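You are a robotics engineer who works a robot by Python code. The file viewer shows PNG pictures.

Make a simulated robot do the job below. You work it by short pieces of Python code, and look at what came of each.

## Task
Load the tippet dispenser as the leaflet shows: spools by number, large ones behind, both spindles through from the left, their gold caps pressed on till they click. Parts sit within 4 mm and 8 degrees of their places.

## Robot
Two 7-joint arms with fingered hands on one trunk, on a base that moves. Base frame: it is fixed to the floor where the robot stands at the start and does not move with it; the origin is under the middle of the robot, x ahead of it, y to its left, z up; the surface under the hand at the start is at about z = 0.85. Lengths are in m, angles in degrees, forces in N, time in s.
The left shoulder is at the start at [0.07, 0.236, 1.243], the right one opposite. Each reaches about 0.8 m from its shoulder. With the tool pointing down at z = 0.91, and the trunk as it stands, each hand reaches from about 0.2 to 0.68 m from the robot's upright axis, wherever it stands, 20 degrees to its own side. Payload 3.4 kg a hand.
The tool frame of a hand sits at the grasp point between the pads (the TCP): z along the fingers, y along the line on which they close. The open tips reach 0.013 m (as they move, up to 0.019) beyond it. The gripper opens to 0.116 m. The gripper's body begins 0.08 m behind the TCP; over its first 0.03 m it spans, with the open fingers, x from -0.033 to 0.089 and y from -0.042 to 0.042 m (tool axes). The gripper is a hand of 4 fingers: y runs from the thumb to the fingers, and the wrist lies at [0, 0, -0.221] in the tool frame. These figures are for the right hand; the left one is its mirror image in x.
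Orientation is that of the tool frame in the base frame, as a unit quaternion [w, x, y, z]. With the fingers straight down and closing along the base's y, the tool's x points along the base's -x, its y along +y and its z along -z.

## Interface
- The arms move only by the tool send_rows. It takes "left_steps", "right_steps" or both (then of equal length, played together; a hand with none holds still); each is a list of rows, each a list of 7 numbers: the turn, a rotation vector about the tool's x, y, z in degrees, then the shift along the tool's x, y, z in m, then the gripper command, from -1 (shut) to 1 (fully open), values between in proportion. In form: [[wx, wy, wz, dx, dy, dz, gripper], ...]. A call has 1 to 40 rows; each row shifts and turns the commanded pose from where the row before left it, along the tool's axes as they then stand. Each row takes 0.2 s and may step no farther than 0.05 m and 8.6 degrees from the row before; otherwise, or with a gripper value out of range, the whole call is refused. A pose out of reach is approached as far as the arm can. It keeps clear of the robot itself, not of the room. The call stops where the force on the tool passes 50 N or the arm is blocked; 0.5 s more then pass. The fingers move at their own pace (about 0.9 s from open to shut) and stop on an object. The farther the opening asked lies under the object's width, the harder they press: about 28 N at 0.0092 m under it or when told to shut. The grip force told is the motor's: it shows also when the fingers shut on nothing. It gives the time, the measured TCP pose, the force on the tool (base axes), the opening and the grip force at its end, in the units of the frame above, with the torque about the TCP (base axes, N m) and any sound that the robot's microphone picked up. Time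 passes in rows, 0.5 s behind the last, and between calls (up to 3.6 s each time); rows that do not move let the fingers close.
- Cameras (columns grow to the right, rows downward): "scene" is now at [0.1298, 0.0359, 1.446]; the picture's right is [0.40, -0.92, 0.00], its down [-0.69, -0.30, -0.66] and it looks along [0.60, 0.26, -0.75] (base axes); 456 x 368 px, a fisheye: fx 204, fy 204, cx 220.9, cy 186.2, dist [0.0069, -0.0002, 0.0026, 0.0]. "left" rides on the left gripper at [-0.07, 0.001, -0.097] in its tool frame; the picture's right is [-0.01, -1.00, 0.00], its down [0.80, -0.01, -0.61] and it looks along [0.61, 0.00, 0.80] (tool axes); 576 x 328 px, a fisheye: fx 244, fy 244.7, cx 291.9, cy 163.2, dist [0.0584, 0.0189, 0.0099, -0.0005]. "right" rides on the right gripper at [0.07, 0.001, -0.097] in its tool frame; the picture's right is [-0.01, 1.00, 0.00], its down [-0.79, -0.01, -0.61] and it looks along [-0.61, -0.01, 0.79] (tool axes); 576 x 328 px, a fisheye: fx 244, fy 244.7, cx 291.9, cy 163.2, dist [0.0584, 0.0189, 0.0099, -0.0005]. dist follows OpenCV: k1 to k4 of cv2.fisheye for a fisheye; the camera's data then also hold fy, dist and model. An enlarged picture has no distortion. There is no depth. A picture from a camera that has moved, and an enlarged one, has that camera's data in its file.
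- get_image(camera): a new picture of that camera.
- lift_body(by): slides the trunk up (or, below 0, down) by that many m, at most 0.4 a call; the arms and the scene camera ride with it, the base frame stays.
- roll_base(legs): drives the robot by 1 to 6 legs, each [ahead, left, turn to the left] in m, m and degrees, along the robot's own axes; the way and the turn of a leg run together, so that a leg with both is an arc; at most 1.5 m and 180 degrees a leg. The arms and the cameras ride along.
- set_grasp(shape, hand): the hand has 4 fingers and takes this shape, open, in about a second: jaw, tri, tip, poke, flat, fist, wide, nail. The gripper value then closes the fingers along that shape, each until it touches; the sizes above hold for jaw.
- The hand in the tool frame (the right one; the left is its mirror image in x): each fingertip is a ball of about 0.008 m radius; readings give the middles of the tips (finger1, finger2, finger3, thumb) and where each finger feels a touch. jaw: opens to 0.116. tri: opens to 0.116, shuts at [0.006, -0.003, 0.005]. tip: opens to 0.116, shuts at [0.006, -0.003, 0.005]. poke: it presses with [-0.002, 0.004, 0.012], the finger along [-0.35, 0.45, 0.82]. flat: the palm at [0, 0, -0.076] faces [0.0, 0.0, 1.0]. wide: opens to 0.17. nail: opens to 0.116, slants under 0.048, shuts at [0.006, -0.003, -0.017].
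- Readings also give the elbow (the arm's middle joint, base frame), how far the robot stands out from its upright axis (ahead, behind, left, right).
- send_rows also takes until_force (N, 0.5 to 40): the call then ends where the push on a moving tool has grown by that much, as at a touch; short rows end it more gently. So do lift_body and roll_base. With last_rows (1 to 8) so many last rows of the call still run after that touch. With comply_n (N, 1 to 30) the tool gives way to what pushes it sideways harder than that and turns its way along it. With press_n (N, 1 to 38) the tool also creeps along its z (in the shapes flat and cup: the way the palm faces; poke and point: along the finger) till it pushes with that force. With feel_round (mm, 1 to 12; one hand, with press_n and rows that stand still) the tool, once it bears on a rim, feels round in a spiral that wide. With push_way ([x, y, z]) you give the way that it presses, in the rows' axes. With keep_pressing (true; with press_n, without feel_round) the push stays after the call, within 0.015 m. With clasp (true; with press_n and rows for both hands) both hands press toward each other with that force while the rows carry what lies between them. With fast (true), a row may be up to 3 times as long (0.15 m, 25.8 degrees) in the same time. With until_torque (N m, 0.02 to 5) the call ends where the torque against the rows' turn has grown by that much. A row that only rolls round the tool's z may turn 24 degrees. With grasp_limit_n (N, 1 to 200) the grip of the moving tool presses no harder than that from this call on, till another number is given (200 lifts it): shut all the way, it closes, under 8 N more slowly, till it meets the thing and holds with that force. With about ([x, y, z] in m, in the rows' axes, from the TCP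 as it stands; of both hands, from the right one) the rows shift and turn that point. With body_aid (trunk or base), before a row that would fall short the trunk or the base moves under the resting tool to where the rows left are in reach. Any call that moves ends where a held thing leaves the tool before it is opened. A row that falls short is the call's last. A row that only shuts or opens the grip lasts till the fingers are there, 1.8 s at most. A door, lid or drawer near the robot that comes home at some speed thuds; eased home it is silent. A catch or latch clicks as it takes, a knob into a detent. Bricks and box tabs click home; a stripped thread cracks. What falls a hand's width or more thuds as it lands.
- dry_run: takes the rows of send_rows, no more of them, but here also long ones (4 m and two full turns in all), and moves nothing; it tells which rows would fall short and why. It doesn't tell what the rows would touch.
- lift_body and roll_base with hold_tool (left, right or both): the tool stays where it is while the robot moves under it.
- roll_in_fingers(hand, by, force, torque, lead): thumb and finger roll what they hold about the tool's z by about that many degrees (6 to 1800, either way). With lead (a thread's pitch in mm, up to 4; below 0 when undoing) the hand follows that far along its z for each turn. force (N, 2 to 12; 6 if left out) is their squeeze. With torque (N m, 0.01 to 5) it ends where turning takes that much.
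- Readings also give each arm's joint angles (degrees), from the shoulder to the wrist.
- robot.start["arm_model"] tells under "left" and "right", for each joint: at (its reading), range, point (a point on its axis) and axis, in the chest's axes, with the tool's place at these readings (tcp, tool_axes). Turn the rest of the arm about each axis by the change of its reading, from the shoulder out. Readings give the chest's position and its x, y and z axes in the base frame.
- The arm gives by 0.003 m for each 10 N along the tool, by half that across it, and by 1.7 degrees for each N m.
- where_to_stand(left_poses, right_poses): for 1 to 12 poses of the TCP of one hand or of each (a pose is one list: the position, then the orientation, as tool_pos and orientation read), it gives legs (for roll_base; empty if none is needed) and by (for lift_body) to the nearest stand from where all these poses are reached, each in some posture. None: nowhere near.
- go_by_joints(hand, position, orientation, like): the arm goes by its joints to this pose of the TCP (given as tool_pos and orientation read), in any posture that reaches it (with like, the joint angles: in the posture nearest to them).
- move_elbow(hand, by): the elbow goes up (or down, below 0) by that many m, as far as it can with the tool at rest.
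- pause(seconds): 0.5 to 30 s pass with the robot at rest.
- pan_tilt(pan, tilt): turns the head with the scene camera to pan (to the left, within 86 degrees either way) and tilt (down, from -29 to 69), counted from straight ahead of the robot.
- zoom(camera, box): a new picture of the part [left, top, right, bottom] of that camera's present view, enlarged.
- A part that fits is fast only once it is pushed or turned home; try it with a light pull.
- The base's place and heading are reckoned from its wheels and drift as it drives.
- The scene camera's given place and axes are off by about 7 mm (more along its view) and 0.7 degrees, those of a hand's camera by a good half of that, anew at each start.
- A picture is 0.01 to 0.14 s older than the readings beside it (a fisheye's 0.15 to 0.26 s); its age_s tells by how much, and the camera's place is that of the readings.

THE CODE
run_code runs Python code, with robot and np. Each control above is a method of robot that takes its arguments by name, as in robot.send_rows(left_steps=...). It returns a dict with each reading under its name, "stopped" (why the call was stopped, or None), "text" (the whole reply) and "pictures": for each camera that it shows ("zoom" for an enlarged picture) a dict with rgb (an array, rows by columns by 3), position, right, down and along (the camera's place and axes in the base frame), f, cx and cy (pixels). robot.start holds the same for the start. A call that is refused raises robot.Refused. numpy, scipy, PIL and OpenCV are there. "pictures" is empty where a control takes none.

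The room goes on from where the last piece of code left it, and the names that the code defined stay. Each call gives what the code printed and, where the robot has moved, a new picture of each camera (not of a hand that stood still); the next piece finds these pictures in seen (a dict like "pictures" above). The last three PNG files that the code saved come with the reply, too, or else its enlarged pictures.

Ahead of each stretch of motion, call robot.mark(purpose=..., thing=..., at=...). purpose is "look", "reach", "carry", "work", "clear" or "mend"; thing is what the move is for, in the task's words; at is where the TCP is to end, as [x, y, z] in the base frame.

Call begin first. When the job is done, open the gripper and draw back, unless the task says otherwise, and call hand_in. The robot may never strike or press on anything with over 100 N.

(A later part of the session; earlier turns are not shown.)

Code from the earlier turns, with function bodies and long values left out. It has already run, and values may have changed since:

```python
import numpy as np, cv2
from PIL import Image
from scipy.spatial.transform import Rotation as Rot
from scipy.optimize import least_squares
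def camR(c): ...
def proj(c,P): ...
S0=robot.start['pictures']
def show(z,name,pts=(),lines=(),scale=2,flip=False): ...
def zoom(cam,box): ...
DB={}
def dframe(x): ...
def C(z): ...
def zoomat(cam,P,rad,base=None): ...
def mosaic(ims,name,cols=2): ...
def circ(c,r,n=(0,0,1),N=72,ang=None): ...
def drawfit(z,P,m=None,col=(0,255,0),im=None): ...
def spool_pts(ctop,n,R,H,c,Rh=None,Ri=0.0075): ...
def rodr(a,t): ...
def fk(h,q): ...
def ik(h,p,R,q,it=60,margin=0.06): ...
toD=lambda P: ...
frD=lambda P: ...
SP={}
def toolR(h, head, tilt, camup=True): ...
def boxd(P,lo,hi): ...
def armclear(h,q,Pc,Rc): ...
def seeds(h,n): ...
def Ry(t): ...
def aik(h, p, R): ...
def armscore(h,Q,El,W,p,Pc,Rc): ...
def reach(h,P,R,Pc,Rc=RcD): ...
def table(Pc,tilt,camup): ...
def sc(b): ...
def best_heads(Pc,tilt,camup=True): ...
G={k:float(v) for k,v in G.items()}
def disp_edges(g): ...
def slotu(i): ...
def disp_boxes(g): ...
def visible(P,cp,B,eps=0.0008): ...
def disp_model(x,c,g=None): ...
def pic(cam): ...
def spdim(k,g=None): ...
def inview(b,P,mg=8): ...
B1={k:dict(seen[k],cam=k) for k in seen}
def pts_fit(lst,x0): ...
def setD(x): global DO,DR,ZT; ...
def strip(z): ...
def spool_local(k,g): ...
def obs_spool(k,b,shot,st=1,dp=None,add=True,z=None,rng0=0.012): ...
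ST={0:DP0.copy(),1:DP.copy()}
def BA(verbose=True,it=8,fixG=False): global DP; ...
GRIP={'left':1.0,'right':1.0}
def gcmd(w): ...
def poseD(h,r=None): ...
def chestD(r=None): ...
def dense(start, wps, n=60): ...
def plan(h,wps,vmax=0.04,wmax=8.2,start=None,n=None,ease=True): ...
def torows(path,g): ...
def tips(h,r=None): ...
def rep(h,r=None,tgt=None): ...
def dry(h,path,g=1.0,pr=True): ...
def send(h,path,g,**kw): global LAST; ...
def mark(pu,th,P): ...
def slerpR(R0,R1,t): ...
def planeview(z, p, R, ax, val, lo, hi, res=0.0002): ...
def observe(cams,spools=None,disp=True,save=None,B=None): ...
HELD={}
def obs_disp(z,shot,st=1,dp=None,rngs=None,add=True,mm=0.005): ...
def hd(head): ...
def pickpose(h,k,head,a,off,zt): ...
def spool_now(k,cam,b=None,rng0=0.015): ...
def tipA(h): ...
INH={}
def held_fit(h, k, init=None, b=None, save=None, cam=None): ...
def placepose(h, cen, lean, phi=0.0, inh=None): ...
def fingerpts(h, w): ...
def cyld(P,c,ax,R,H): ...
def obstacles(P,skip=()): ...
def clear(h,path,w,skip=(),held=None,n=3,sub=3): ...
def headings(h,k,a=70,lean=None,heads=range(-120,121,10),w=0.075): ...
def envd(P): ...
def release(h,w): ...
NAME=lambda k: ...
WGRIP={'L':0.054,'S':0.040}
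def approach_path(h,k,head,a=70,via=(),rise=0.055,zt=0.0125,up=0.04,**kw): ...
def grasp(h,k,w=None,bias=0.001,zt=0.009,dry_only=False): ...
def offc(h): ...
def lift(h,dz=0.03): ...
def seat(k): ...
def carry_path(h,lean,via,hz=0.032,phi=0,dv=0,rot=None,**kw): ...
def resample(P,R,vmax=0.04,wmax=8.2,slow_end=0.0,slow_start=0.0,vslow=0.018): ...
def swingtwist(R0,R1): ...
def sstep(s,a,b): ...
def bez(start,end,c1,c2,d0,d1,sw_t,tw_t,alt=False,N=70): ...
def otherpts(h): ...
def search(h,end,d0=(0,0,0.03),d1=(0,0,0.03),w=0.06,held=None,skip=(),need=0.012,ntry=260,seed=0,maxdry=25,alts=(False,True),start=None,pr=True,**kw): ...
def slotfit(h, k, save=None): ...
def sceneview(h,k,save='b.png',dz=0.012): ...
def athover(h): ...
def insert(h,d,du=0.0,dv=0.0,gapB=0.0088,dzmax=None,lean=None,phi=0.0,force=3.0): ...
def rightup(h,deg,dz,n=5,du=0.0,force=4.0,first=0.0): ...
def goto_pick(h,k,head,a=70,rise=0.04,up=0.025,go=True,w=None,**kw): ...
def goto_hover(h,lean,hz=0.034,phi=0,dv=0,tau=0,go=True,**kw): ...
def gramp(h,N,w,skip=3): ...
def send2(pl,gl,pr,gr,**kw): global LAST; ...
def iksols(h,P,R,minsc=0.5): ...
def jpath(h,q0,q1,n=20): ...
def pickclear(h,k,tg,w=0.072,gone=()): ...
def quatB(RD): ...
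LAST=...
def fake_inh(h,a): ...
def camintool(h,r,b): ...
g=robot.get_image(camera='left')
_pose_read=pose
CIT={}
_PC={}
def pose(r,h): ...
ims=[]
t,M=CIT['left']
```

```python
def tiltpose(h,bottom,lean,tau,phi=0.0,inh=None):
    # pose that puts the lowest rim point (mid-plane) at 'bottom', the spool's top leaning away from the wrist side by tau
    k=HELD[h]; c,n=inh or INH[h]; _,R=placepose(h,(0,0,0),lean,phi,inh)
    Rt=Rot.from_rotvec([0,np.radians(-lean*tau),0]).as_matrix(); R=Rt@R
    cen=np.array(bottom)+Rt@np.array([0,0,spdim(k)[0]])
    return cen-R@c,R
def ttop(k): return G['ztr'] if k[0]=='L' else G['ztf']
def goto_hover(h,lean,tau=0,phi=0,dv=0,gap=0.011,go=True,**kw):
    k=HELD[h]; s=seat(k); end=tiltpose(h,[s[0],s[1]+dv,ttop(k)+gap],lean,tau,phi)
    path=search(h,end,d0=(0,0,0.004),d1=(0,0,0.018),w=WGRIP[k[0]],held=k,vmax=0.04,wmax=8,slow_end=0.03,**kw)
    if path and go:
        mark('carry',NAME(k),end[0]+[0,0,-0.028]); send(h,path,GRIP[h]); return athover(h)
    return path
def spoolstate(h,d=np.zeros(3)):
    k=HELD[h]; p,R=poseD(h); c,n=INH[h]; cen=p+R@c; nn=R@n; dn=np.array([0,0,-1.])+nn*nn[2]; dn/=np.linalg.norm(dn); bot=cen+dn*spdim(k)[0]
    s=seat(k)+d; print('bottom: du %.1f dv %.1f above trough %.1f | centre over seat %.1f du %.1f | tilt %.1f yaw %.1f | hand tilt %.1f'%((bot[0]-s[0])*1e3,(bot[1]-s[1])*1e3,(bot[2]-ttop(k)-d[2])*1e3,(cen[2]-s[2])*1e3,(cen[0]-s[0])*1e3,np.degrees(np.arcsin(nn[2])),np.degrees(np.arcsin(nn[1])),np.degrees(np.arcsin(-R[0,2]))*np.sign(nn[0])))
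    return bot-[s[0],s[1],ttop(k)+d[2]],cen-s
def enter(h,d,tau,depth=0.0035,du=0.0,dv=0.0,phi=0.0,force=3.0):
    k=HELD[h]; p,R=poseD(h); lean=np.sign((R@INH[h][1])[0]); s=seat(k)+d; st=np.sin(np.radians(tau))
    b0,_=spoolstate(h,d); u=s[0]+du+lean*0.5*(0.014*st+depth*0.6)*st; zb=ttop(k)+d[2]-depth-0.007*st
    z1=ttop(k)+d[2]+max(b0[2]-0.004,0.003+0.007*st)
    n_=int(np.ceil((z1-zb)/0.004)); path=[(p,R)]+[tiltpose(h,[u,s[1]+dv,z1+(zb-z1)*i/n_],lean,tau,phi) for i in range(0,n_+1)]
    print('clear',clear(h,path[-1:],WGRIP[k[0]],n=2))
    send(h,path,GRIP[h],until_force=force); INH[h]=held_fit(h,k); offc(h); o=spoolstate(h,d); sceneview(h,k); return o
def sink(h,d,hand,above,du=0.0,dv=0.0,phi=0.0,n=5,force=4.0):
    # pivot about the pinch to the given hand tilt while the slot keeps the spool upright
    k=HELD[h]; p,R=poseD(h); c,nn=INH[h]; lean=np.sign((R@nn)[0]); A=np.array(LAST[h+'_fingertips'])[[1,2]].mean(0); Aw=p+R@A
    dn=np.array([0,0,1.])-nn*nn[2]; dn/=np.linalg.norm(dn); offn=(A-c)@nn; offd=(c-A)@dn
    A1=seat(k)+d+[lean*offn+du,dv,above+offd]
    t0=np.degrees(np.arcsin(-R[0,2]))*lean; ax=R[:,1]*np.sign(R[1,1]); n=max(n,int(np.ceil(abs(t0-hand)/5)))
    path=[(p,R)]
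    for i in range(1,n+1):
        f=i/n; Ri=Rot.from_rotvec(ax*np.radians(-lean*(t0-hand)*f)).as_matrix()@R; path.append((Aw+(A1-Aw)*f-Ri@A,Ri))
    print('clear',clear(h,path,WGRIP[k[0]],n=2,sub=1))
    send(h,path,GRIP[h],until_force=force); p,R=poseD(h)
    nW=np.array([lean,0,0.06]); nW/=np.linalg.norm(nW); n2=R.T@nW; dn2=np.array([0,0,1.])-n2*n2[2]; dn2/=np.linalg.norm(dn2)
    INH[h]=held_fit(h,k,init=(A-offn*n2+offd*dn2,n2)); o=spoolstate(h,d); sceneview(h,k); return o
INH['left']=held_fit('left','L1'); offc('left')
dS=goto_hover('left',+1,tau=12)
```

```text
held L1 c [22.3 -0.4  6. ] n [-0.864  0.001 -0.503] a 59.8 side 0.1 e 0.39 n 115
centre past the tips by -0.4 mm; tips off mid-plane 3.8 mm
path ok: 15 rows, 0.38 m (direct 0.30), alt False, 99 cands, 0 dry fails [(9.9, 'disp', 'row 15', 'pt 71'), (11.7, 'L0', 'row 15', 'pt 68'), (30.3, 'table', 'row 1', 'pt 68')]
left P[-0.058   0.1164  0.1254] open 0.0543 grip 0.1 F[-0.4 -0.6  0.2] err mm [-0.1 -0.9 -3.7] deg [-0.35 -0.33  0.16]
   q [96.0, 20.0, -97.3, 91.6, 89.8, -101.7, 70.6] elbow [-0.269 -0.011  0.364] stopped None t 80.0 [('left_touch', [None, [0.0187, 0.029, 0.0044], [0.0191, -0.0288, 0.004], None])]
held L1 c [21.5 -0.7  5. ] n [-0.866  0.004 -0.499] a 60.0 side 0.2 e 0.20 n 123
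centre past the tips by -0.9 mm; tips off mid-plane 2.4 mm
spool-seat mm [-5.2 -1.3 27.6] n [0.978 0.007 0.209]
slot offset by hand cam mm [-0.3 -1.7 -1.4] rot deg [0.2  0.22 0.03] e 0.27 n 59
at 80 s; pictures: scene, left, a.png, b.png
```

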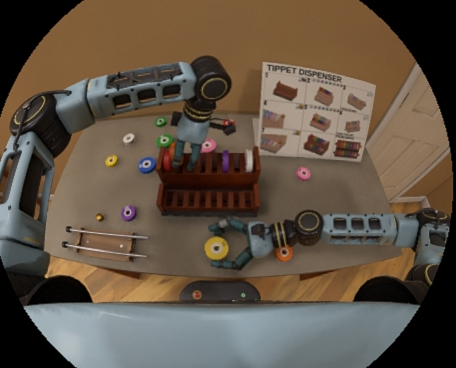

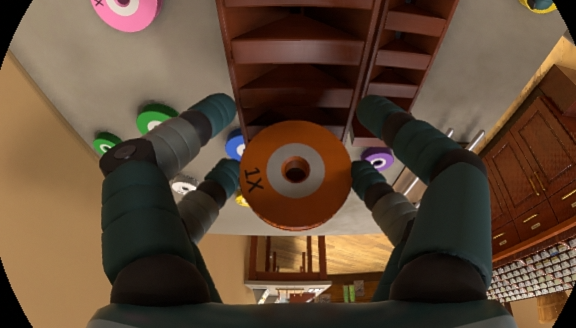

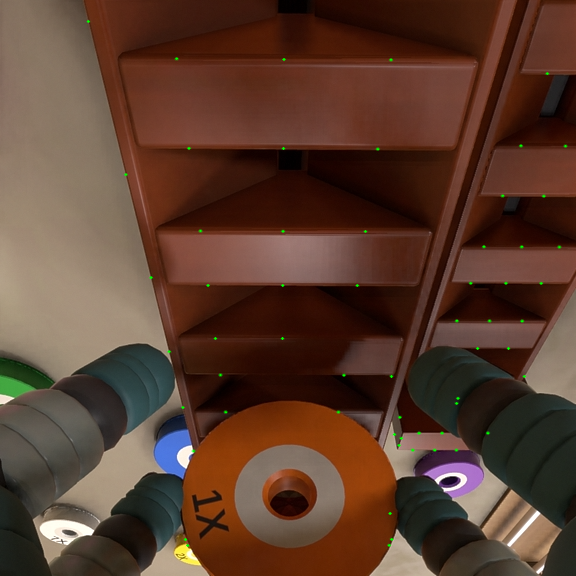

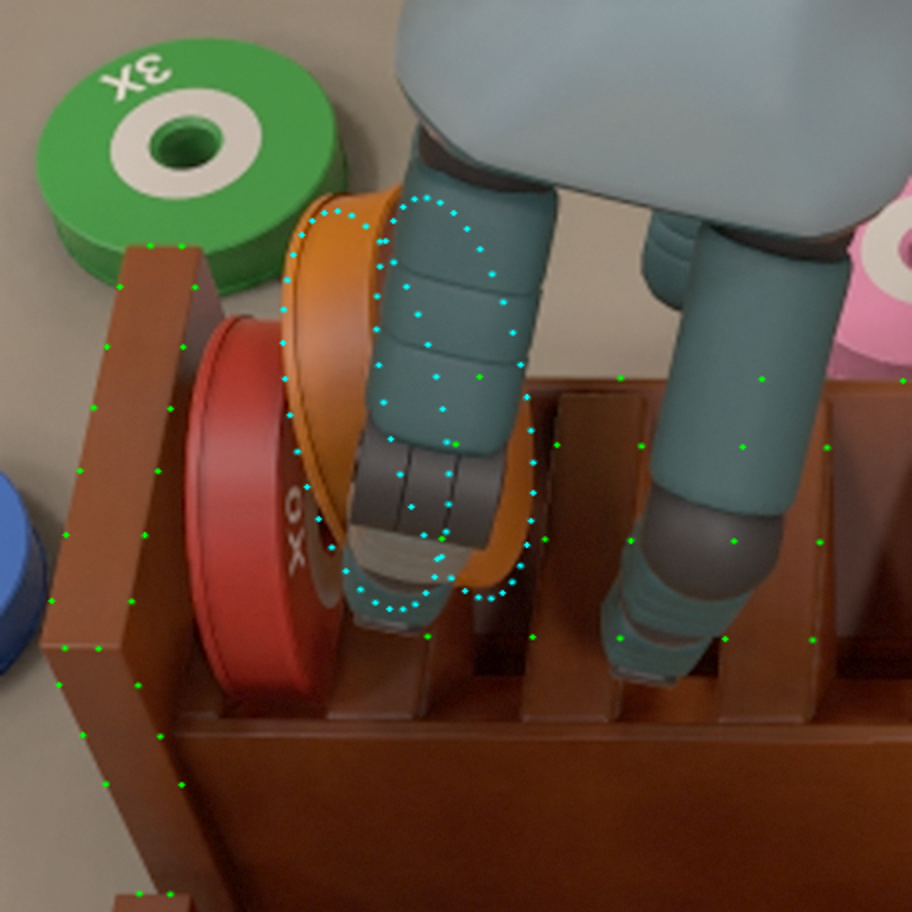

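```python
b,c_=enter('left',dS[0],12)
Image.open('b.png').save('a.png')
if abs(b[0])<0.0025 and b[2]<-0.0025:
    sink('left',dS[0],3,0.004)
```

```text
bottom: du 1.3 dv 0.4 above trough 9.3 | centre over seat 29.0 du -4.9 | tilt 12.1 yaw 0.4 | hand tilt 17.9
clear [(3.2, 'disp', 'row 1', 'pt 10'), (13.2, 'L0', 'row 1', 'pt 30')]
left P[-0.0594  0.1162  0.1124] open 0.0543 grip 0.1 F[0.3 0.1 0.7] err mm [-0.6  0.3  1.2] deg [ 0.16  0.07 -0.14]
   q [94.7, 20.3, -98.1, 92.4, 88.1, -100.4, 70.8] elbow [-0.27 -0.01  0.36] stopped None t 81.3 [('left_touch', [None, [0.0193, 0.0291, 0.0049], [0.0194, -0.0292, 0.0047], None])]
held L1 c [21.6 -0.8  5.3] n [-0.865  0.005 -0.502] a 59.9 side 0.3 e 0.21 n 125
centre past the tips by -1.0 mm; tips off mid-plane 2.6 mm
bottom: du -0.2 dv 0.2 above trough -3.9 | centre over seat 15.9 du -6.4 | tilt 12.1 yaw -0.1 | hand tilt 18.0
clear [(1.8, 'disp', 'row 5', 'pt 10'), (13.7, 'L0', 'row 1', 'pt 30')]
left P[-0.0549  0.1154  0.1056] open 0.0543 grip 0.1 F[-0.  -1.5 -1.2] err mm [-1.4  0.6  0.6] deg [0.11 0.33 0.03]
   q [91.8, 30.2, -94.3, 98.9, 89.5, -89.5, 68.1] elbow [-0.317 -0.023  0.346] stopped None t 82.7 [('left_touch', [None, [0.0184, 0.0289, 0.005], [0.0192, -0.0293, 0.0052], None])]
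held L1 c [22.1 -0.6  4.4] n [-0.987  0.002 -0.16 ] a 80.8 side 0.1 e 0.23 n 104
bottom: du 0.9 dv -0.4 above trough -15.9 | centre over seat 4.3 du -2.1 | tilt 5.9 yaw -0.2 | hand tilt 3.3
at 83 s; pictures: scene, left, a.png, b.png
```

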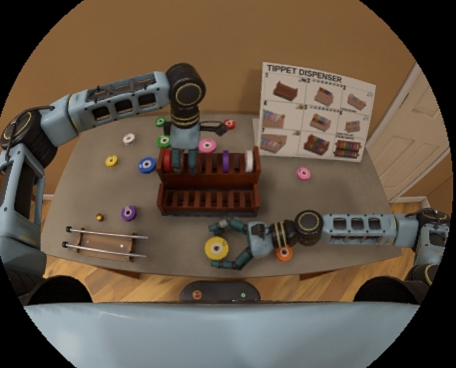

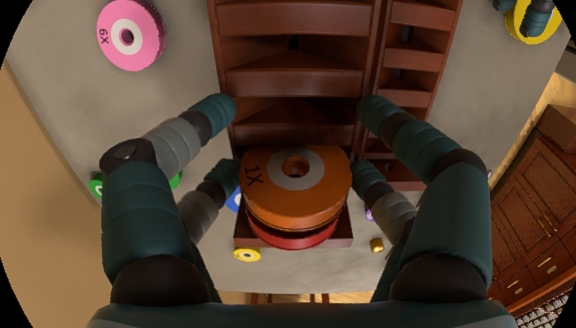

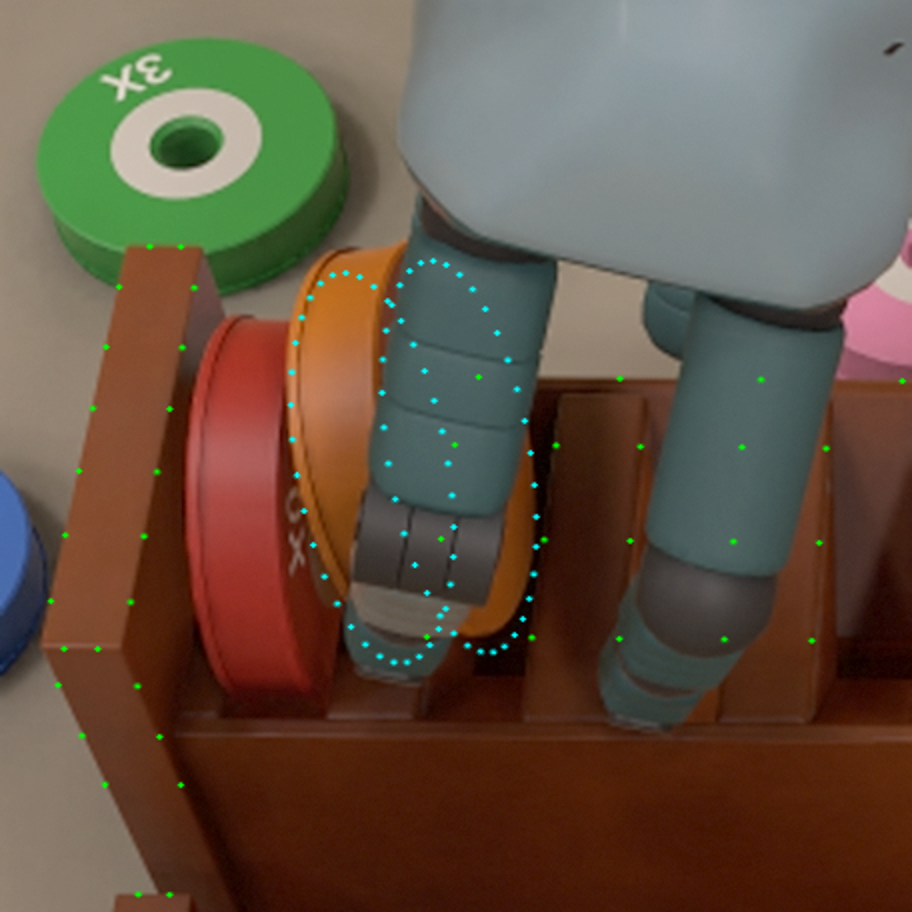

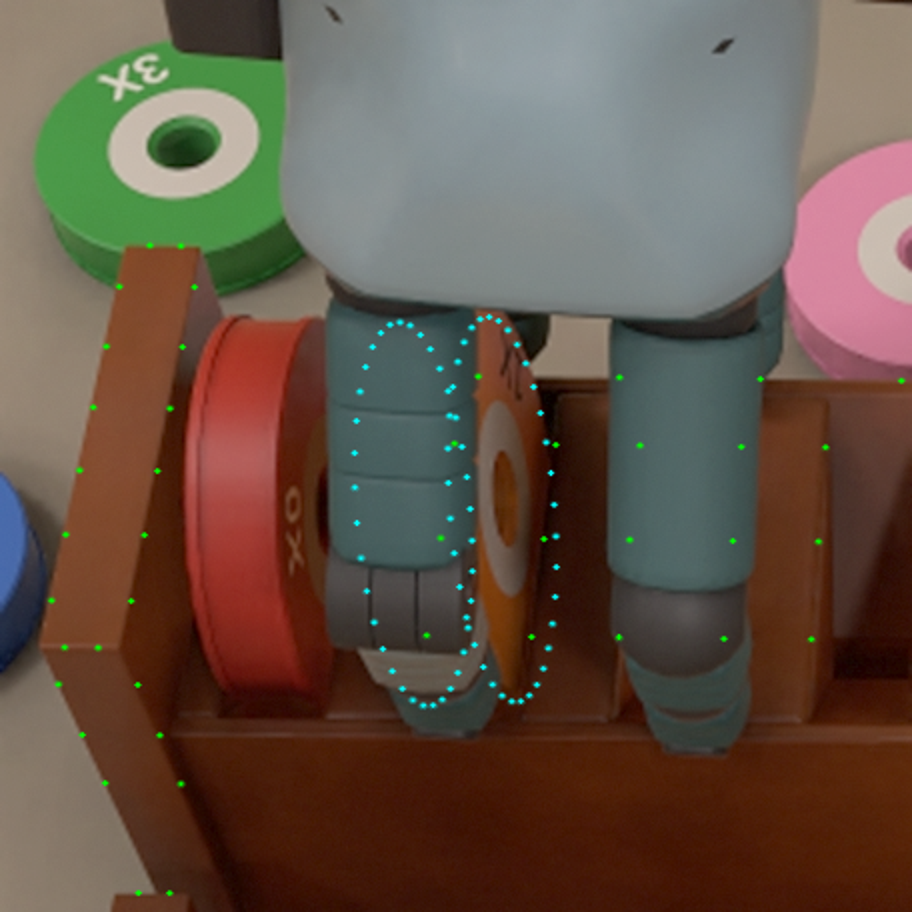

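```python
release('left',0.070)
for head,a in [(-60,66),(-55,64),(-45,64)]:
    print(head,a,pickclear('left','L3',pickpose('left','L3',head,a,0,0.009)))
    path=goto_pick('left','L3',head,a=a,rise=0.04)
    if path: break
```

```text
left P[-0.0546  0.1155  0.1057] open 0.0690 grip 0.0 F[-0.5 -0.3  0.6] err mm [0.3 0.1 0.1] deg [-0.03 -0.02  0.03]
   q [91.8, 30.3, -94.2, 98.9, 89.6, -89.5, 68.1] elbow [-0.314 -0.027  0.348] stopped None t 83.5 []
-60 66 (12, 'L4')
path ok: 14 rows, 0.34 m (direct 0.21), alt False, 118 cands, 0 dry fails [(5.6, 'L1', 'row 1', 'pt 30'), (5.8, 'table', 'row 14', 'pt 20'), (6.5, 'L3', 'row 14', 'pt 20')]
left P[-0.1601  0.2769  0.0357] open 0.0691 grip 0.0 F[-0.5  0.4 -0.3] err mm [ 2.4 -2.1  3.2] deg [-0.12 -0.22  0.03]
   q [47.3, 46.4, -59.8, 64.8, 136.1, -44.6, 3.5] elbow [-0.384 -0.115  0.21 ] stopped None t 87.4 []
at 87 s; pictures: scene, left
```

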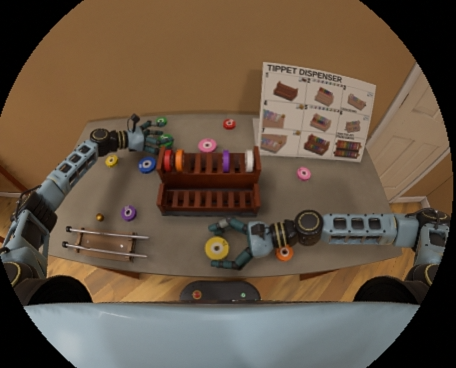

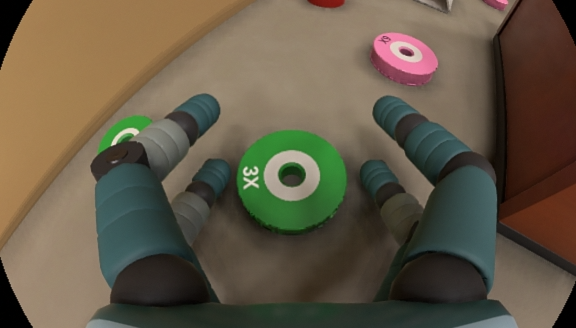

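```python
DELTA={'left':np.array([-0.0013,-0.0015,0.0033]),'right':np.array([0,-0.001,0.0])}
_torows=torows
def torows(path,g,h=None):
    if h: path=[(p-R@DELTA[h],R) for p,R in path]
    return _torows(path,g)
def send(h,path,g,**kw):
    global LAST
    rows=torows(path,g,h); LAST=robot.send_rows(**{h+'_steps':rows},**kw); GRIP[h]=rows[-1][6]
    rep(h,tgt=path[-1]); return LAST
def send2(pl,gl,pr,gr,**kw):
    global LAST
    L=torows(pl,gl,'left'); Rr=torows(pr,gr,'right'); n=max(len(L),len(Rr))
    L+=[[0,0,0,0,0,0,L[-1][6]]]*(n-len(L)); Rr+=[[0,0,0,0,0,0,Rr[-1][6]]]*(n-len(Rr))
    LAST=robot.send_rows(left_steps=L,right_steps=Rr,**kw); GRIP['left']=L[-1][6]; GRIP['right']=Rr[-1][6]
    rep('left',tgt=pl[-1]); rep('right',tgt=pr[-1])
def holdok(h):
    c,n=INH[h]; dn=np.array([0,0,1.])-n*n[2]; dn/=np.linalg.norm(dn); A=np.array(LAST[h+'_fingertips'])[[1,2]].mean(0); t=LAST.get(h+'_touch')
    return t is not None and t[1] is not None and t[2] is not None and abs((c-A)@dn)<0.005 and abs((A-c)@n)<0.0052
mark('reach',NAME('L2'),poseD('right')[0])
if grasp('right','L2',bias=-0.0005,zt=0.009):
    lift('right',0.02)
    if holdok('right'): dS=goto_hover('right',+1,tau=5)
```

```text
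seen [ 0.0228 -0.0894  0.0138] map [ 0.0233 -0.0898  0.014 ] dz 0.7 e 0.28 n 127
shift mm [-0.5  1.3 -3.9]
right P[ 0.0203 -0.0893  0.0284] open 0.0545 grip 0.1 F[ 0.7 -0.4  1. ] err mm [-0.8  0.4  0.1] deg [0.04 0.02 0.11]
   q [48.8, 59.8, -99.5, 125.2, 140.1, -17.7, -12.8] elbow [ 0.492 -0.156  0.232] stopped None t 89.3 [('right_touch', [None, [-0.0192, 0.0301, 0.0036], [-0.0175, -0.0297, 0.0062], None])]
held L2 c [-21.    0.4   4.3] n [ 0.945  0.009 -0.327] a 70.9 side 0.5 e 0.27 n 112
touch ok True [[0.0188, 0.0353, 0.0048], [-0.0198, 0.0367, 0.0048], [-0.019, -0.0358, 0.0047], [0.0193, -0.0348, 0.0051]]
centre past the tips by -1.0 mm; tips off mid-plane 1.4 mm
right P[ 0.0218 -0.0914  0.0483] open 0.0547 grip 0.0 F[-0.3  0.3 -0.5] err mm [ 1.5 -2.1 -0.2] deg [-0.12 -0.07 -0.09]
   q [54.5, 61.1, -103.3, 128.5, 141.1, -16.1, -11.0] elbow [ 0.495 -0.151  0.247] stopped None t 90.4 [('right_touch', [None, [-0.018, 0.0293, 0.0041], [-0.0169, -0.0308, 0.0059], None])]
held L2 c [-20.7   0.3   3.5] n [ 0.951  0.003 -0.31 ] a 71.9 side 0.2 e 0.21 n 127
centre past the tips by -1.4 mm; tips off mid-plane 1.0 mm
path ok: 26 rows, 0.28 m (direct 0.23), alt False, 59 cands, 0 dry fails [(10.0, 'disp', 'row 26', 'pt 71'), (14.2, 'L1', 'row 26', 'pt 74'), (24.0, 'L5', 'row 20', 'pt 21')]
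right P[-0.0257  0.1176  0.1262] open 0.0541 grip 0.1 F[-0.5 -0.2 -0.5] err mm [ 0.8  0.2 -3.4] deg [ 0.03 -0.1  -0.13]
   q [101.0, 12.5, -102.8, 86.6, 105.7, -68.0, -109.0] elbow [ 0.301 -0.006  0.392] stopped None t 96.6 [('right_touch', [None, [-0.0188, 0.029, 0.0042], [-0.0184, -0.0303, 0.0057], None])]
held L2 c [-21.1   0.4   4.9] n [ 0.944  0.008 -0.329] a 70.8 side 0.4 e 0.29 n 126
centre past the tips by -1.0 mm; tips off mid-plane 1.5 mm
spool-seat mm [-2.4  0.2 26.6] n [ 0.994 -0.007  0.108]
slot offset by hand cam mm [-0.8  0.1 -0.1] rot deg [0.15 0.14 0.21] e 0.21 n 55
at 97 s; pictures: scene, right, a.png, b.png
```

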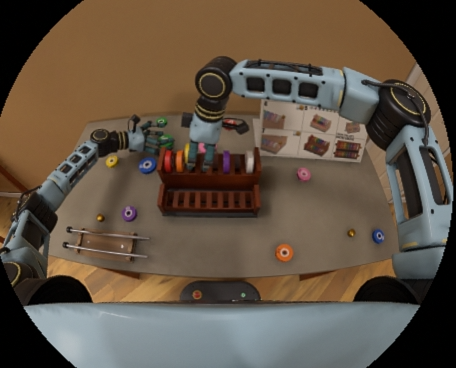

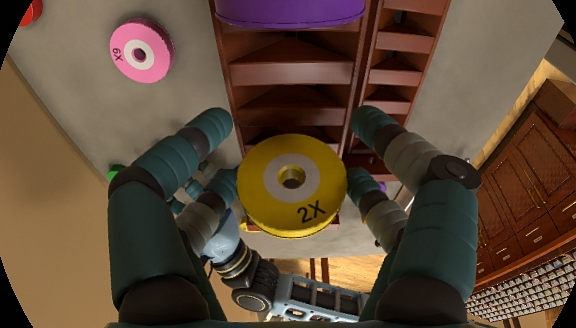

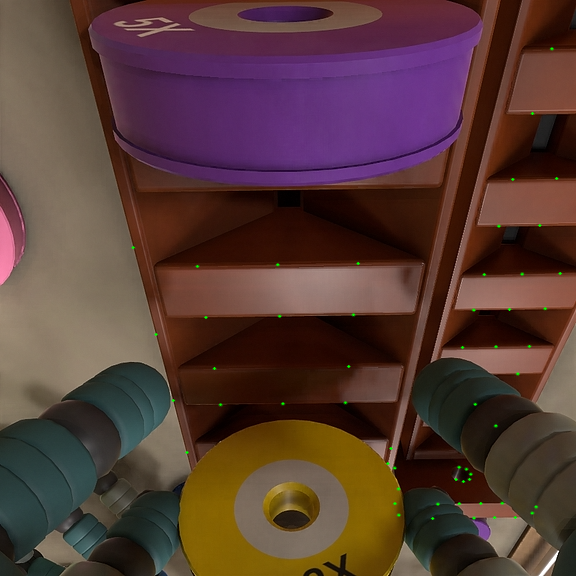

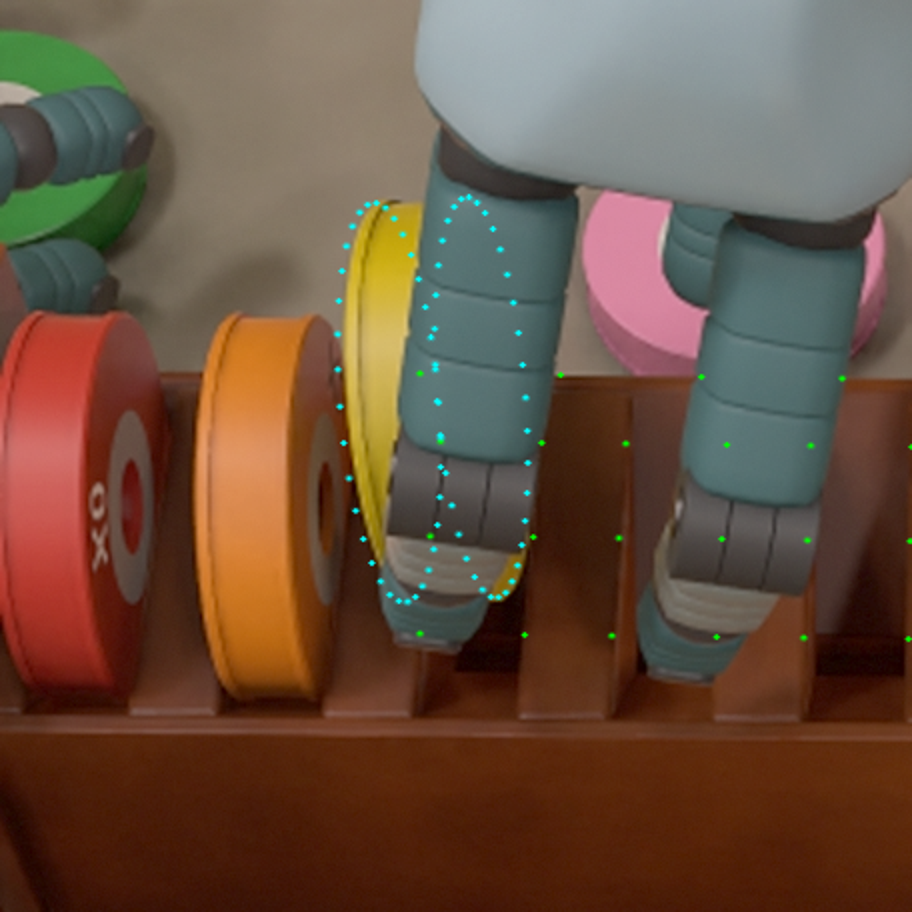

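```python
def seatit(h,d,tau,hand=4,above=0.004,depth=0.0035,wopen=None,**kw):
    k=HELD[h]; b,c_=enter(h,d,tau,depth,**kw); Image.open('b.png').save('a.png')
    if abs(b[0])<0.0025 and b[2]<-0.002:
        b,c_=sink(h,d,hand,above,**kw)
        if c_[2]<above+0.004 and abs(c_[0])<0.004: release(h,wopen or (0.070 if k[0]=='L' else 0.054)); return True
    print('NOT released'); return False
seatit('right',dS[0],5)
z=zoomat('scene',frD(np.r_[SP['capR'][:2],0.01]),0.03,pic('scene')); DB['s_capR']=z
z2=zoomat('scene',frD(np.r_[SP['capL'][:2],0.01]),0.03,pic('scene')); DB['s_capL']=z2
mosaic([z['rgb'],z2['rgb']],'c.png')
```

```text
bottom: du 1.6 dv 0.1 above trough 6.5 | centre over seat 26.7 du -1.6 | tilt 6.2 yaw -0.4 | hand tilt 13.0
clear [(8.4, 'disp', 'row 1', 'pt 30'), (15.8, 'L1', 'row 1', 'pt 0')]
right P[-0.0258  0.1162  0.1155] open 0.0539 grip 0.0 F[0.3 0.3 0.4] err mm [ 0.7 -1.5  0.3] deg [-0.16 -0.18  0.16]
   q [100.5, 12.8, -104.3, 87.1, 105.9, -65.5, -109.9] elbow [ 0.302 -0.005  0.388] stopped None t 97.9 [('right_touch', [None, [-0.0185, 0.0287, 0.004], [-0.0184, -0.0295, 0.0051], None])]
held L2 c [-21.    0.2   4. ] n [ 0.944  0.007 -0.329] a 70.8 side 0.4 e 0.22 n 117
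centre past the tips by -1.4 mm; tips off mid-plane 1.7 mm
bottom: du 1.2 dv -1.4 above trough -3.1 | centre over seat 17.2 du -1.5 | tilt 5.2 yaw 0.2 | hand tilt 14.0
clear [(1.9, 'disp', 'row 5', 'pt 20'), (15.8, 'L1', 'row 1', 'pt 0')]
right P[-0.0237  0.1173  0.1067] open 0.0540 grip 0.2 F[-0.7  0.6  0.7] err mm [ 1.1 -0.2  1.2] deg [0.29 0.43 0.09]
   q [101.5, 5.2, -106.4, 80.5, 105.3, -72.7, -108.7] elbow [ 0.269 -0.003  0.395] stopped None t 99.3 [('right_touch', [None, [-0.019, 0.029, 0.0038], [-0.0189, -0.0302, 0.0058], None])]
held L2 c [-20.9   0.4   3.3] n [ 0.986  0.009 -0.169] a 80.3 side 0.5 e 0.23 n 102
bottom: du 3.6 dv -0.4 above trough -14.7 | centre over seat 5.5 du 0.9 | tilt 5.3 yaw 0.1 | hand tilt 4.4
right P[-0.0232  0.1174  0.1067] open 0.0689 grip 0.0 F[ 0.1 -0.2  0. ] err mm [ 0.5  0.1 -0.1] deg [ 0.08 -0.13 -0.02]
   q [101.5, 5.1, -106.5, 80.4, 105.3, -72.8, -108.6] elbow [ 0.269 -0.003  0.395] stopped None t 100.4 []
at 100 s; pictures: scene, right, a.png, b.png, c.png
```

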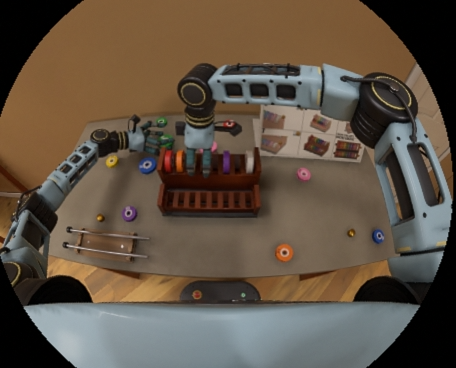

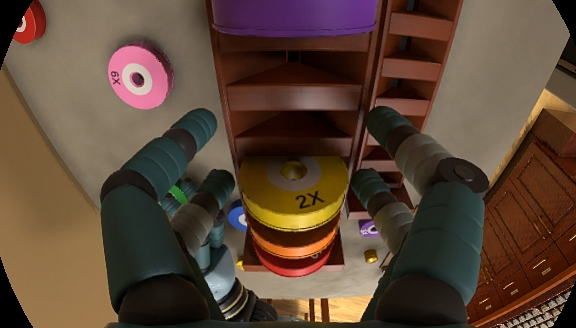

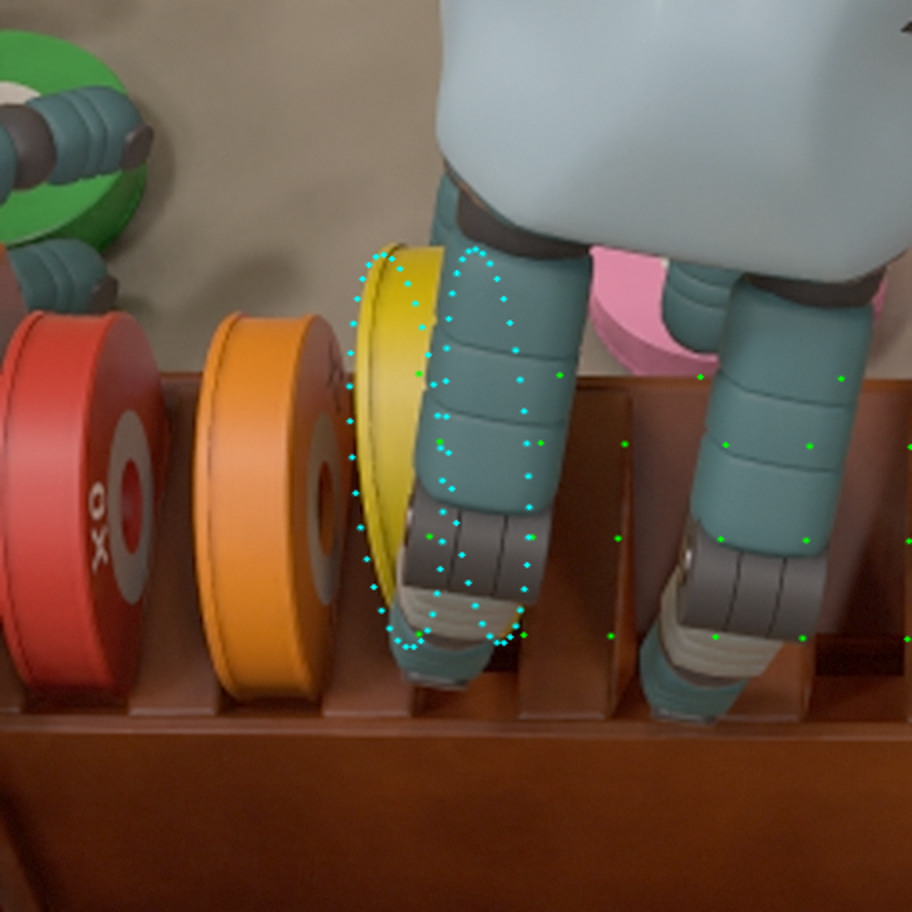

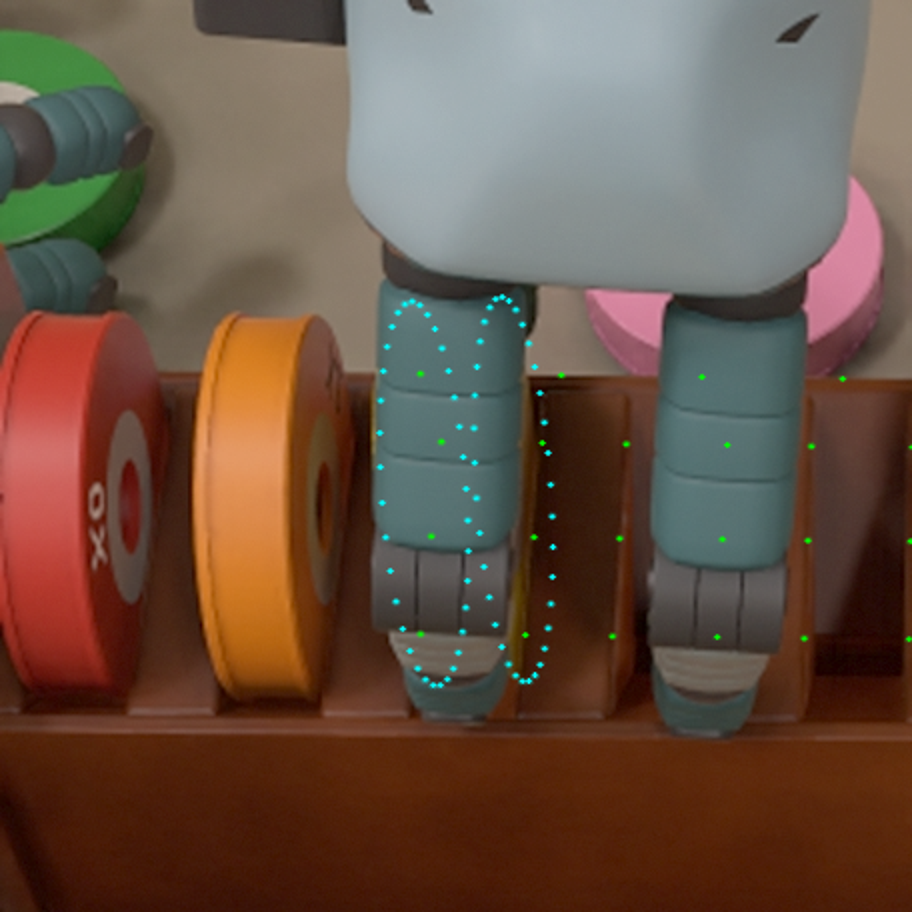

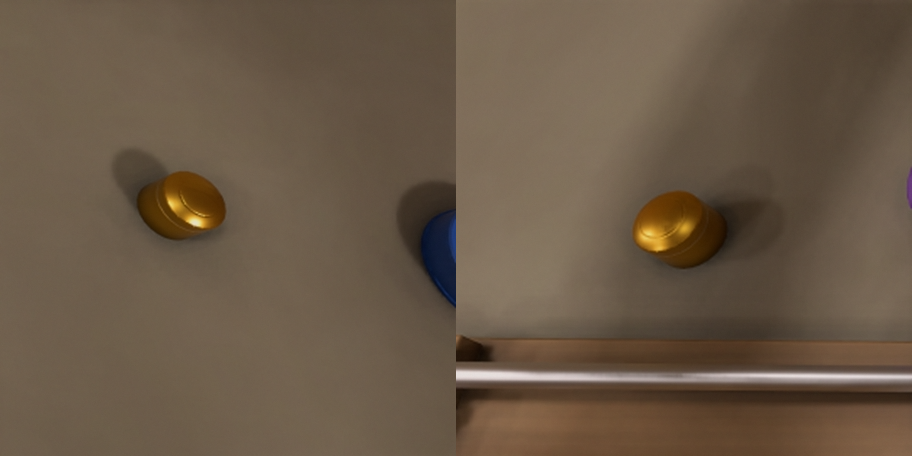

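```python
def cyl_sil(c0,ax,R,H,c,Rt=None,Ht=None,N=48):
    # silhouette samples of a cylinder with base centre c0, axis ax; optional chamfered top (radius Rt at height Ht)
    ax=np.array(ax,float); ax/=np.linalg.norm(ax); c0=np.array(c0,float)
    d=c['position']-(c0+ax*H/2); up=d@ax; d=d-ax*up; D=np.linalg.norm(d); d/=D; e=np.cross(ax,d)
    t=np.linspace(-1.25,1.25,N//2)[:,None]; sg=1 if up>0 else -1
    P=[];T=[]
    P.append(c0+R*(sg*np.cos(t)*d+np.sin(t)*e)); T.append(-sg*np.sin(t)*d+np.cos(t)*e)
    P.append(c0+ax*H+R*(-sg*np.cos(t)*d+np.sin(t)*e)); T.append(sg*np.sin(t)*d+np.cos(t)*e)
    for s in (-1,1):
        hh=np.linspace(0.1,0.9,8)[:,None]*H; P.append(c0+ax*hh+R*(s*e*np.sqrt(1-(R/D)**2)+d*R/D)); T.append(np.tile(ax,(8,1)))
    P=np.vstack(P); return P,np.vstack(T),np.ones(len(P),bool)
def goldmask(z):
    hsv=cv2.cvtColor(z['rgb'],cv2.COLOR_RGB2HSV); m=((hsv[...,1]>165)&(hsv[...,0]>12)&(hsv[...,0]<30)).astype(np.uint8)
    m=cv2.morphologyEx(m,cv2.MORPH_CLOSE,np.ones((7,7))); n,lab,stt,cen=cv2.connectedComponentsWithStats(m)
    H,W=m.shape; i=1+np.argmax([s[4]/(1+(np.hypot(*(c-[W/2,H/2]))/80)**2) for s,c in zip(stt[1:],cen[1:])])
    cs,_=cv2.findContours((lab==i).astype(np.uint8),cv2.RETR_EXTERNAL,cv2.CHAIN_APPROX_NONE); return max(cs,key=len)[:,0].astype(float)
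def cap_hull(c,c0,ax,g):
    P=np.vstack([circ(np.array(c0)+np.array(ax)*hh,r_,ax,60)[0] for hh,r_ in ((0,g[0]),(g[1],g[0]),(g[2],g[3]))])
    return proj(c,P)
def support(pts,dirs): return (pts@dirs.T).max(0)
DIRS=np.stack([np.cos(np.linspace(0,2*np.pi,48,endpoint=False)),np.sin(np.linspace(0,2*np.pi,48,endpoint=False))],1)
zc=[(DB['r0_capR'],0,'capR'),(DB['s0_capR'],0,'capR'),(DB['s_capR'],1,'capR'),(DB['s_capL'],1,'capL')]
sup=[support(goldmask(z),DIRS)+0.5 for z,_,_ in zc]
def f(x):
    r=[]
    for (z,st_,k),s_ in zip(zc,sup):
        o,Rd=dframe(ST[st_]); xy=x[:2] if k=='capR' else x[2:4]
        r.append(support(cap_hull(C(z),o+Rd@np.r_[xy,0],(0,0,1.),x[4:8]),DIRS)-s_)
    return np.concatenate(r+[[(x[6]-x[5]-0.003)/0.001,(x[7]-0.007)/0.001]])
s=least_squares(f,[0.427,-0.063,-0.325,-0.012,0.01,0.016,0.019,0.007],x_scale=0.001,loss='soft_l1'); print(s.x,np.abs(s.fun).mean())
SP['capR'][:2]=s.x[:2]; SP['capL'][:2]=s.x[2:4]; CAP=s.x[4:8].copy()
b=pic('scene'); z1=zoomat('scene',frD([-0.42,-0.1,0.03]),0.05,b); z2=zoomat('scene',frD([-0.17,-0.1,0.03]),0.05,b); DB['s_spL']=z1; DB['s_spR']=z2
show(z1,'a.png'); show(z2,'b.png')
z=dict(B1['left']); im=z['rgb'][70:180,160:440]; Image.fromarray(im).resize((280*4,110*4),Image.LANCZOS).save('c.png')
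```

```text
[ 0.4248 -0.0622 -0.3312 -0.0188  0.0109  0.0157  0.0187  0.007 ] 1.0773311942198134
at 100 s; pictures: a.png, b.png, c.png
```

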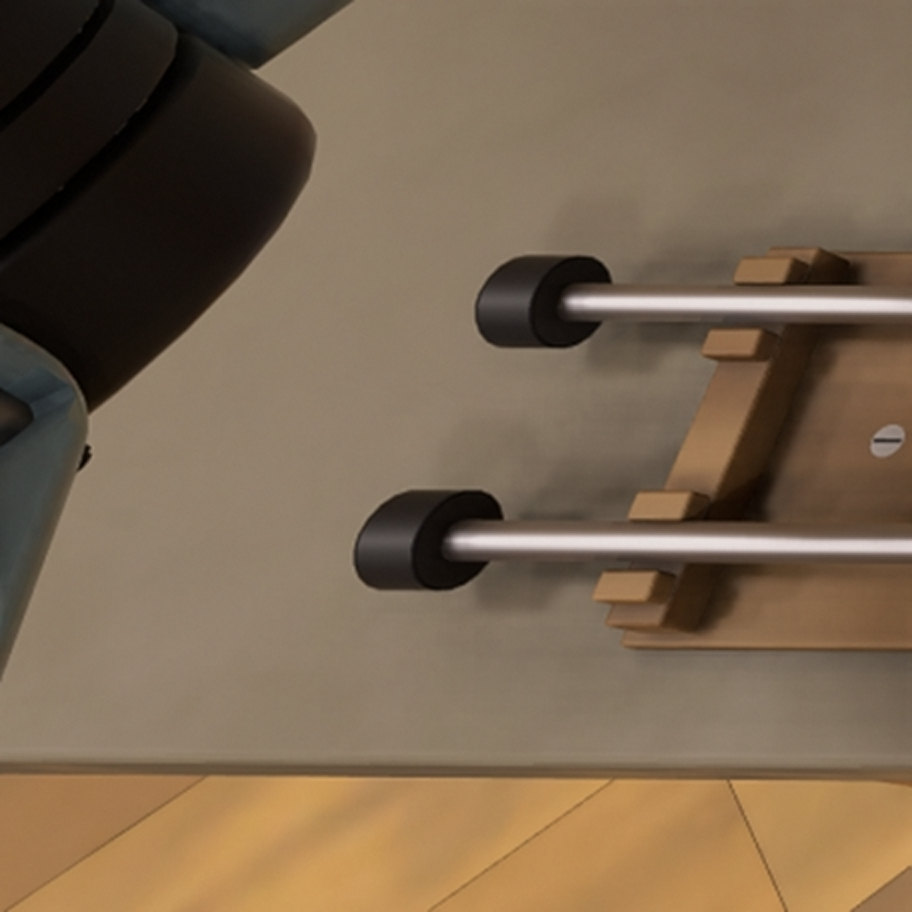

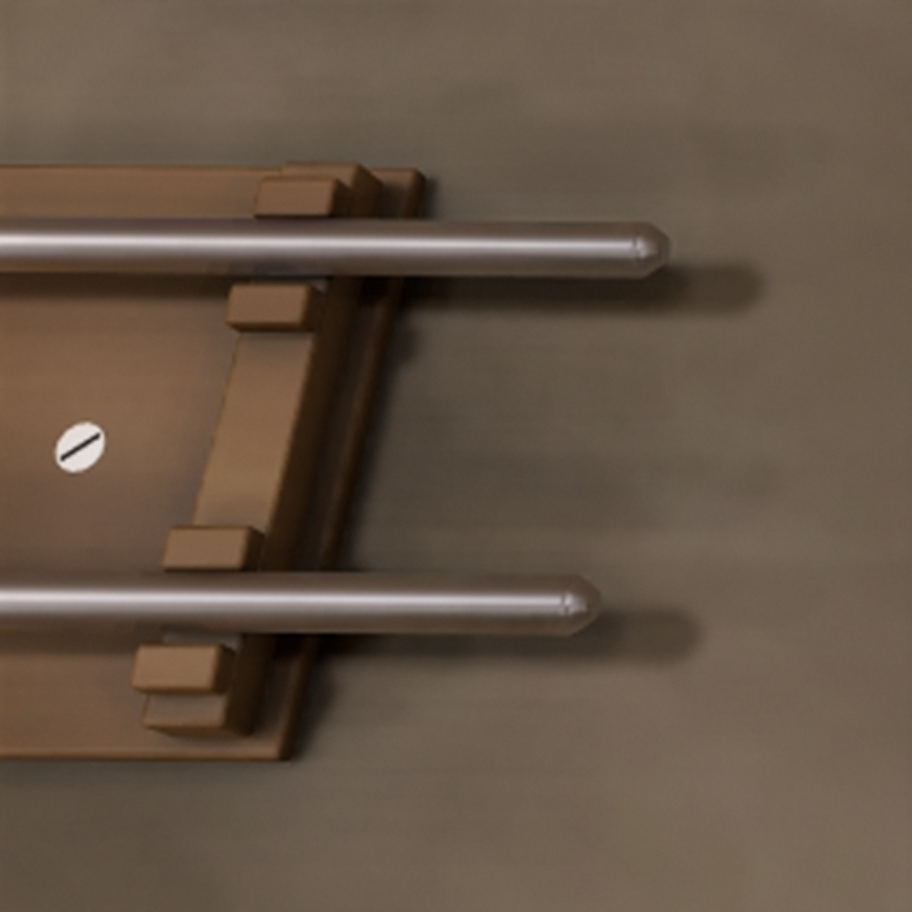

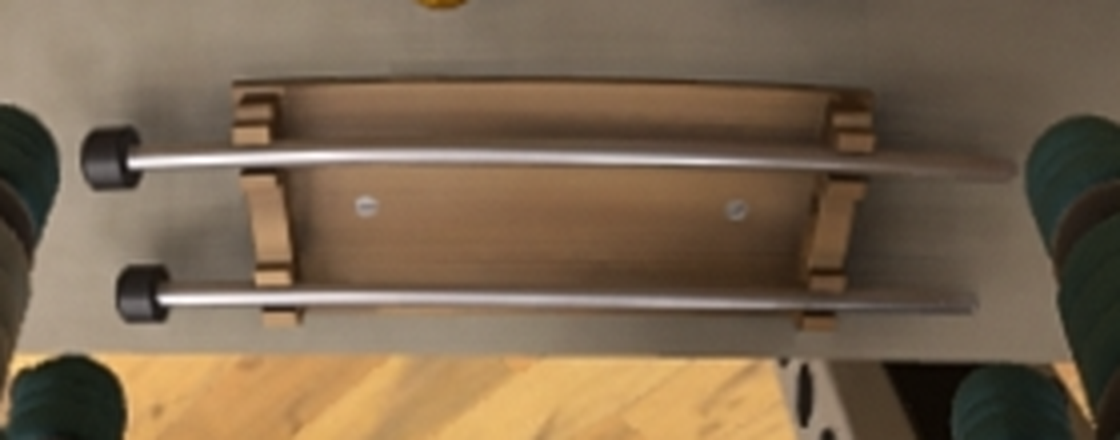

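```python
def tipB(h): return np.array([0.019 if h=='right' else -0.019,0,0.0045])
def cappose(h,k,head,a,zt):
    R=toolR(h,head,a,False); return np.r_[SP[k][:2],zt]-R@tipB(h),R
def cap_on_pose(h,mouth,a,roll=0.0,inh=None):
    if inh is None:
        n=toolR(h,0,a,False).T@[0,0,1.]; c=tipB(h)-0.0105*n
    else: c,n=inh
    cam=np.array([1.,0,0])*(1 if h=='right' else -1); e=cam-n*(cam@n); e/=np.linalg.norm(e)
    ph=np.radians(roll); eW=np.array([0,-np.sin(ph),np.cos(ph)]); nW=np.array([1.,0,0])
    R=np.stack([nW,eW,np.cross(nW,eW)],1)@np.stack([n,e,np.cross(n,e)],1).T
    return np.array(mouth)-R@c,R
for a in (20,30):
    for v,z in ((G['vr'],G['zr']),(G['vf'],G['zf'])):
        tg=cap_on_pose('right',[G['L']+0.001,v,z],a); b=reach('right',*tg,*chestD()); print(a,tg[0],tg[1][:,2],b[0],np.degrees(b[1]).round(),clear('right',[tg],0.02))
for head in (-60,-30,0,30,60):
    tg=cappose('right','capR',head,25,0.0105); b=reach('right',*tg,*chestD()); print(head,b and (round(b[0],2),np.degrees(b[1]).round()),clear('right',[tg],0.04))
```

```text
20 [0.1537 0.117  0.0833] [-0.9397  0.     -0.342 ] 1.0 [ 47.  59. -66.  92. 143. -56.  -3.] [(4.2, 'disp', 'row 1', 'pt 20'), (24.0, 'L7', 'row 1', 'pt 20'), (56.3, 'table', 'row 1', 'pt 0')]
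20 [0.1537 0.0352 0.0334] [-0.9397  0.     -0.342 ] 1.0 [ 31.  67. -64. 105. 144. -48. -13.] [(4.2, 'disp', 'row 1', 'pt 20'), (6.4, 'table', 'row 1', 'pt 0'), (52.7, 'L7', 'row 1', 'pt 31')]
30 [0.1564 0.117  0.0854] [-0.866  0.    -0.5  ] 1.0 [ 69.  62. -89.  97. 142. -50.   3.] [(4.1, 'disp', 'row 1', 'pt 20'), (23.9, 'L7', 'row 1', 'pt 20'), (59.1, 'table', 'row 1', 'pt 0')]
30 [0.1564 0.0352 0.0356] [-0.866  0.    -0.5  ] 1.0 [ 62.  71. -95. 111. 142. -39.  -5.] [(4.1, 'disp', 'row 1', 'pt 20'), (9.3, 'table', 'row 1', 'pt 0'), (51.6, 'L7', 'row 1', 'pt 31')]
-60 None [(3.2, 'table', 'row 1', 'pt 20'), (8.0, 'capR', 'row 1', 'pt 20'), (41.0, 'S4', 'row 1', 'pt 0')]
-30 None [(3.2, 'table', 'row 1', 'pt 20'), (8.0, 'capR', 'row 1', 'pt 30'), (49.6, 'S4', 'row 1', 'pt 1')]
0 (np.float64(0.02), array([ -26.,   -1.,   42.,  144.,   31.,  -99., -115.])) [(3.2, 'table', 'row 1', 'pt 20'), (8.0, 'capR', 'row 1', 'pt 20'), (45.7, 'S4', 'row 1', 'pt 24')]
30 (np.float64(0.37), array([ 98., -15., 123., 137., -61., -86., 113.])) [(3.2, 'table', 'row 1', 'pt 20'), (8.0, 'capR', 'row 1', 'pt 20'), (48.7, 'S4', 'row 1', 'pt 25')]
60 (np.float64(0.79), array([106.,  -6., 125., 128., -82., -79.,  90.])) [(3.2, 'table', 'row 1', 'pt 20'), (8.0, 'capR', 'row 1', 'pt 30'), (60.4, 'S4', 'row 1', 'pt 55')]
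at 100 s; pictures: none, as the robot has not moved
```

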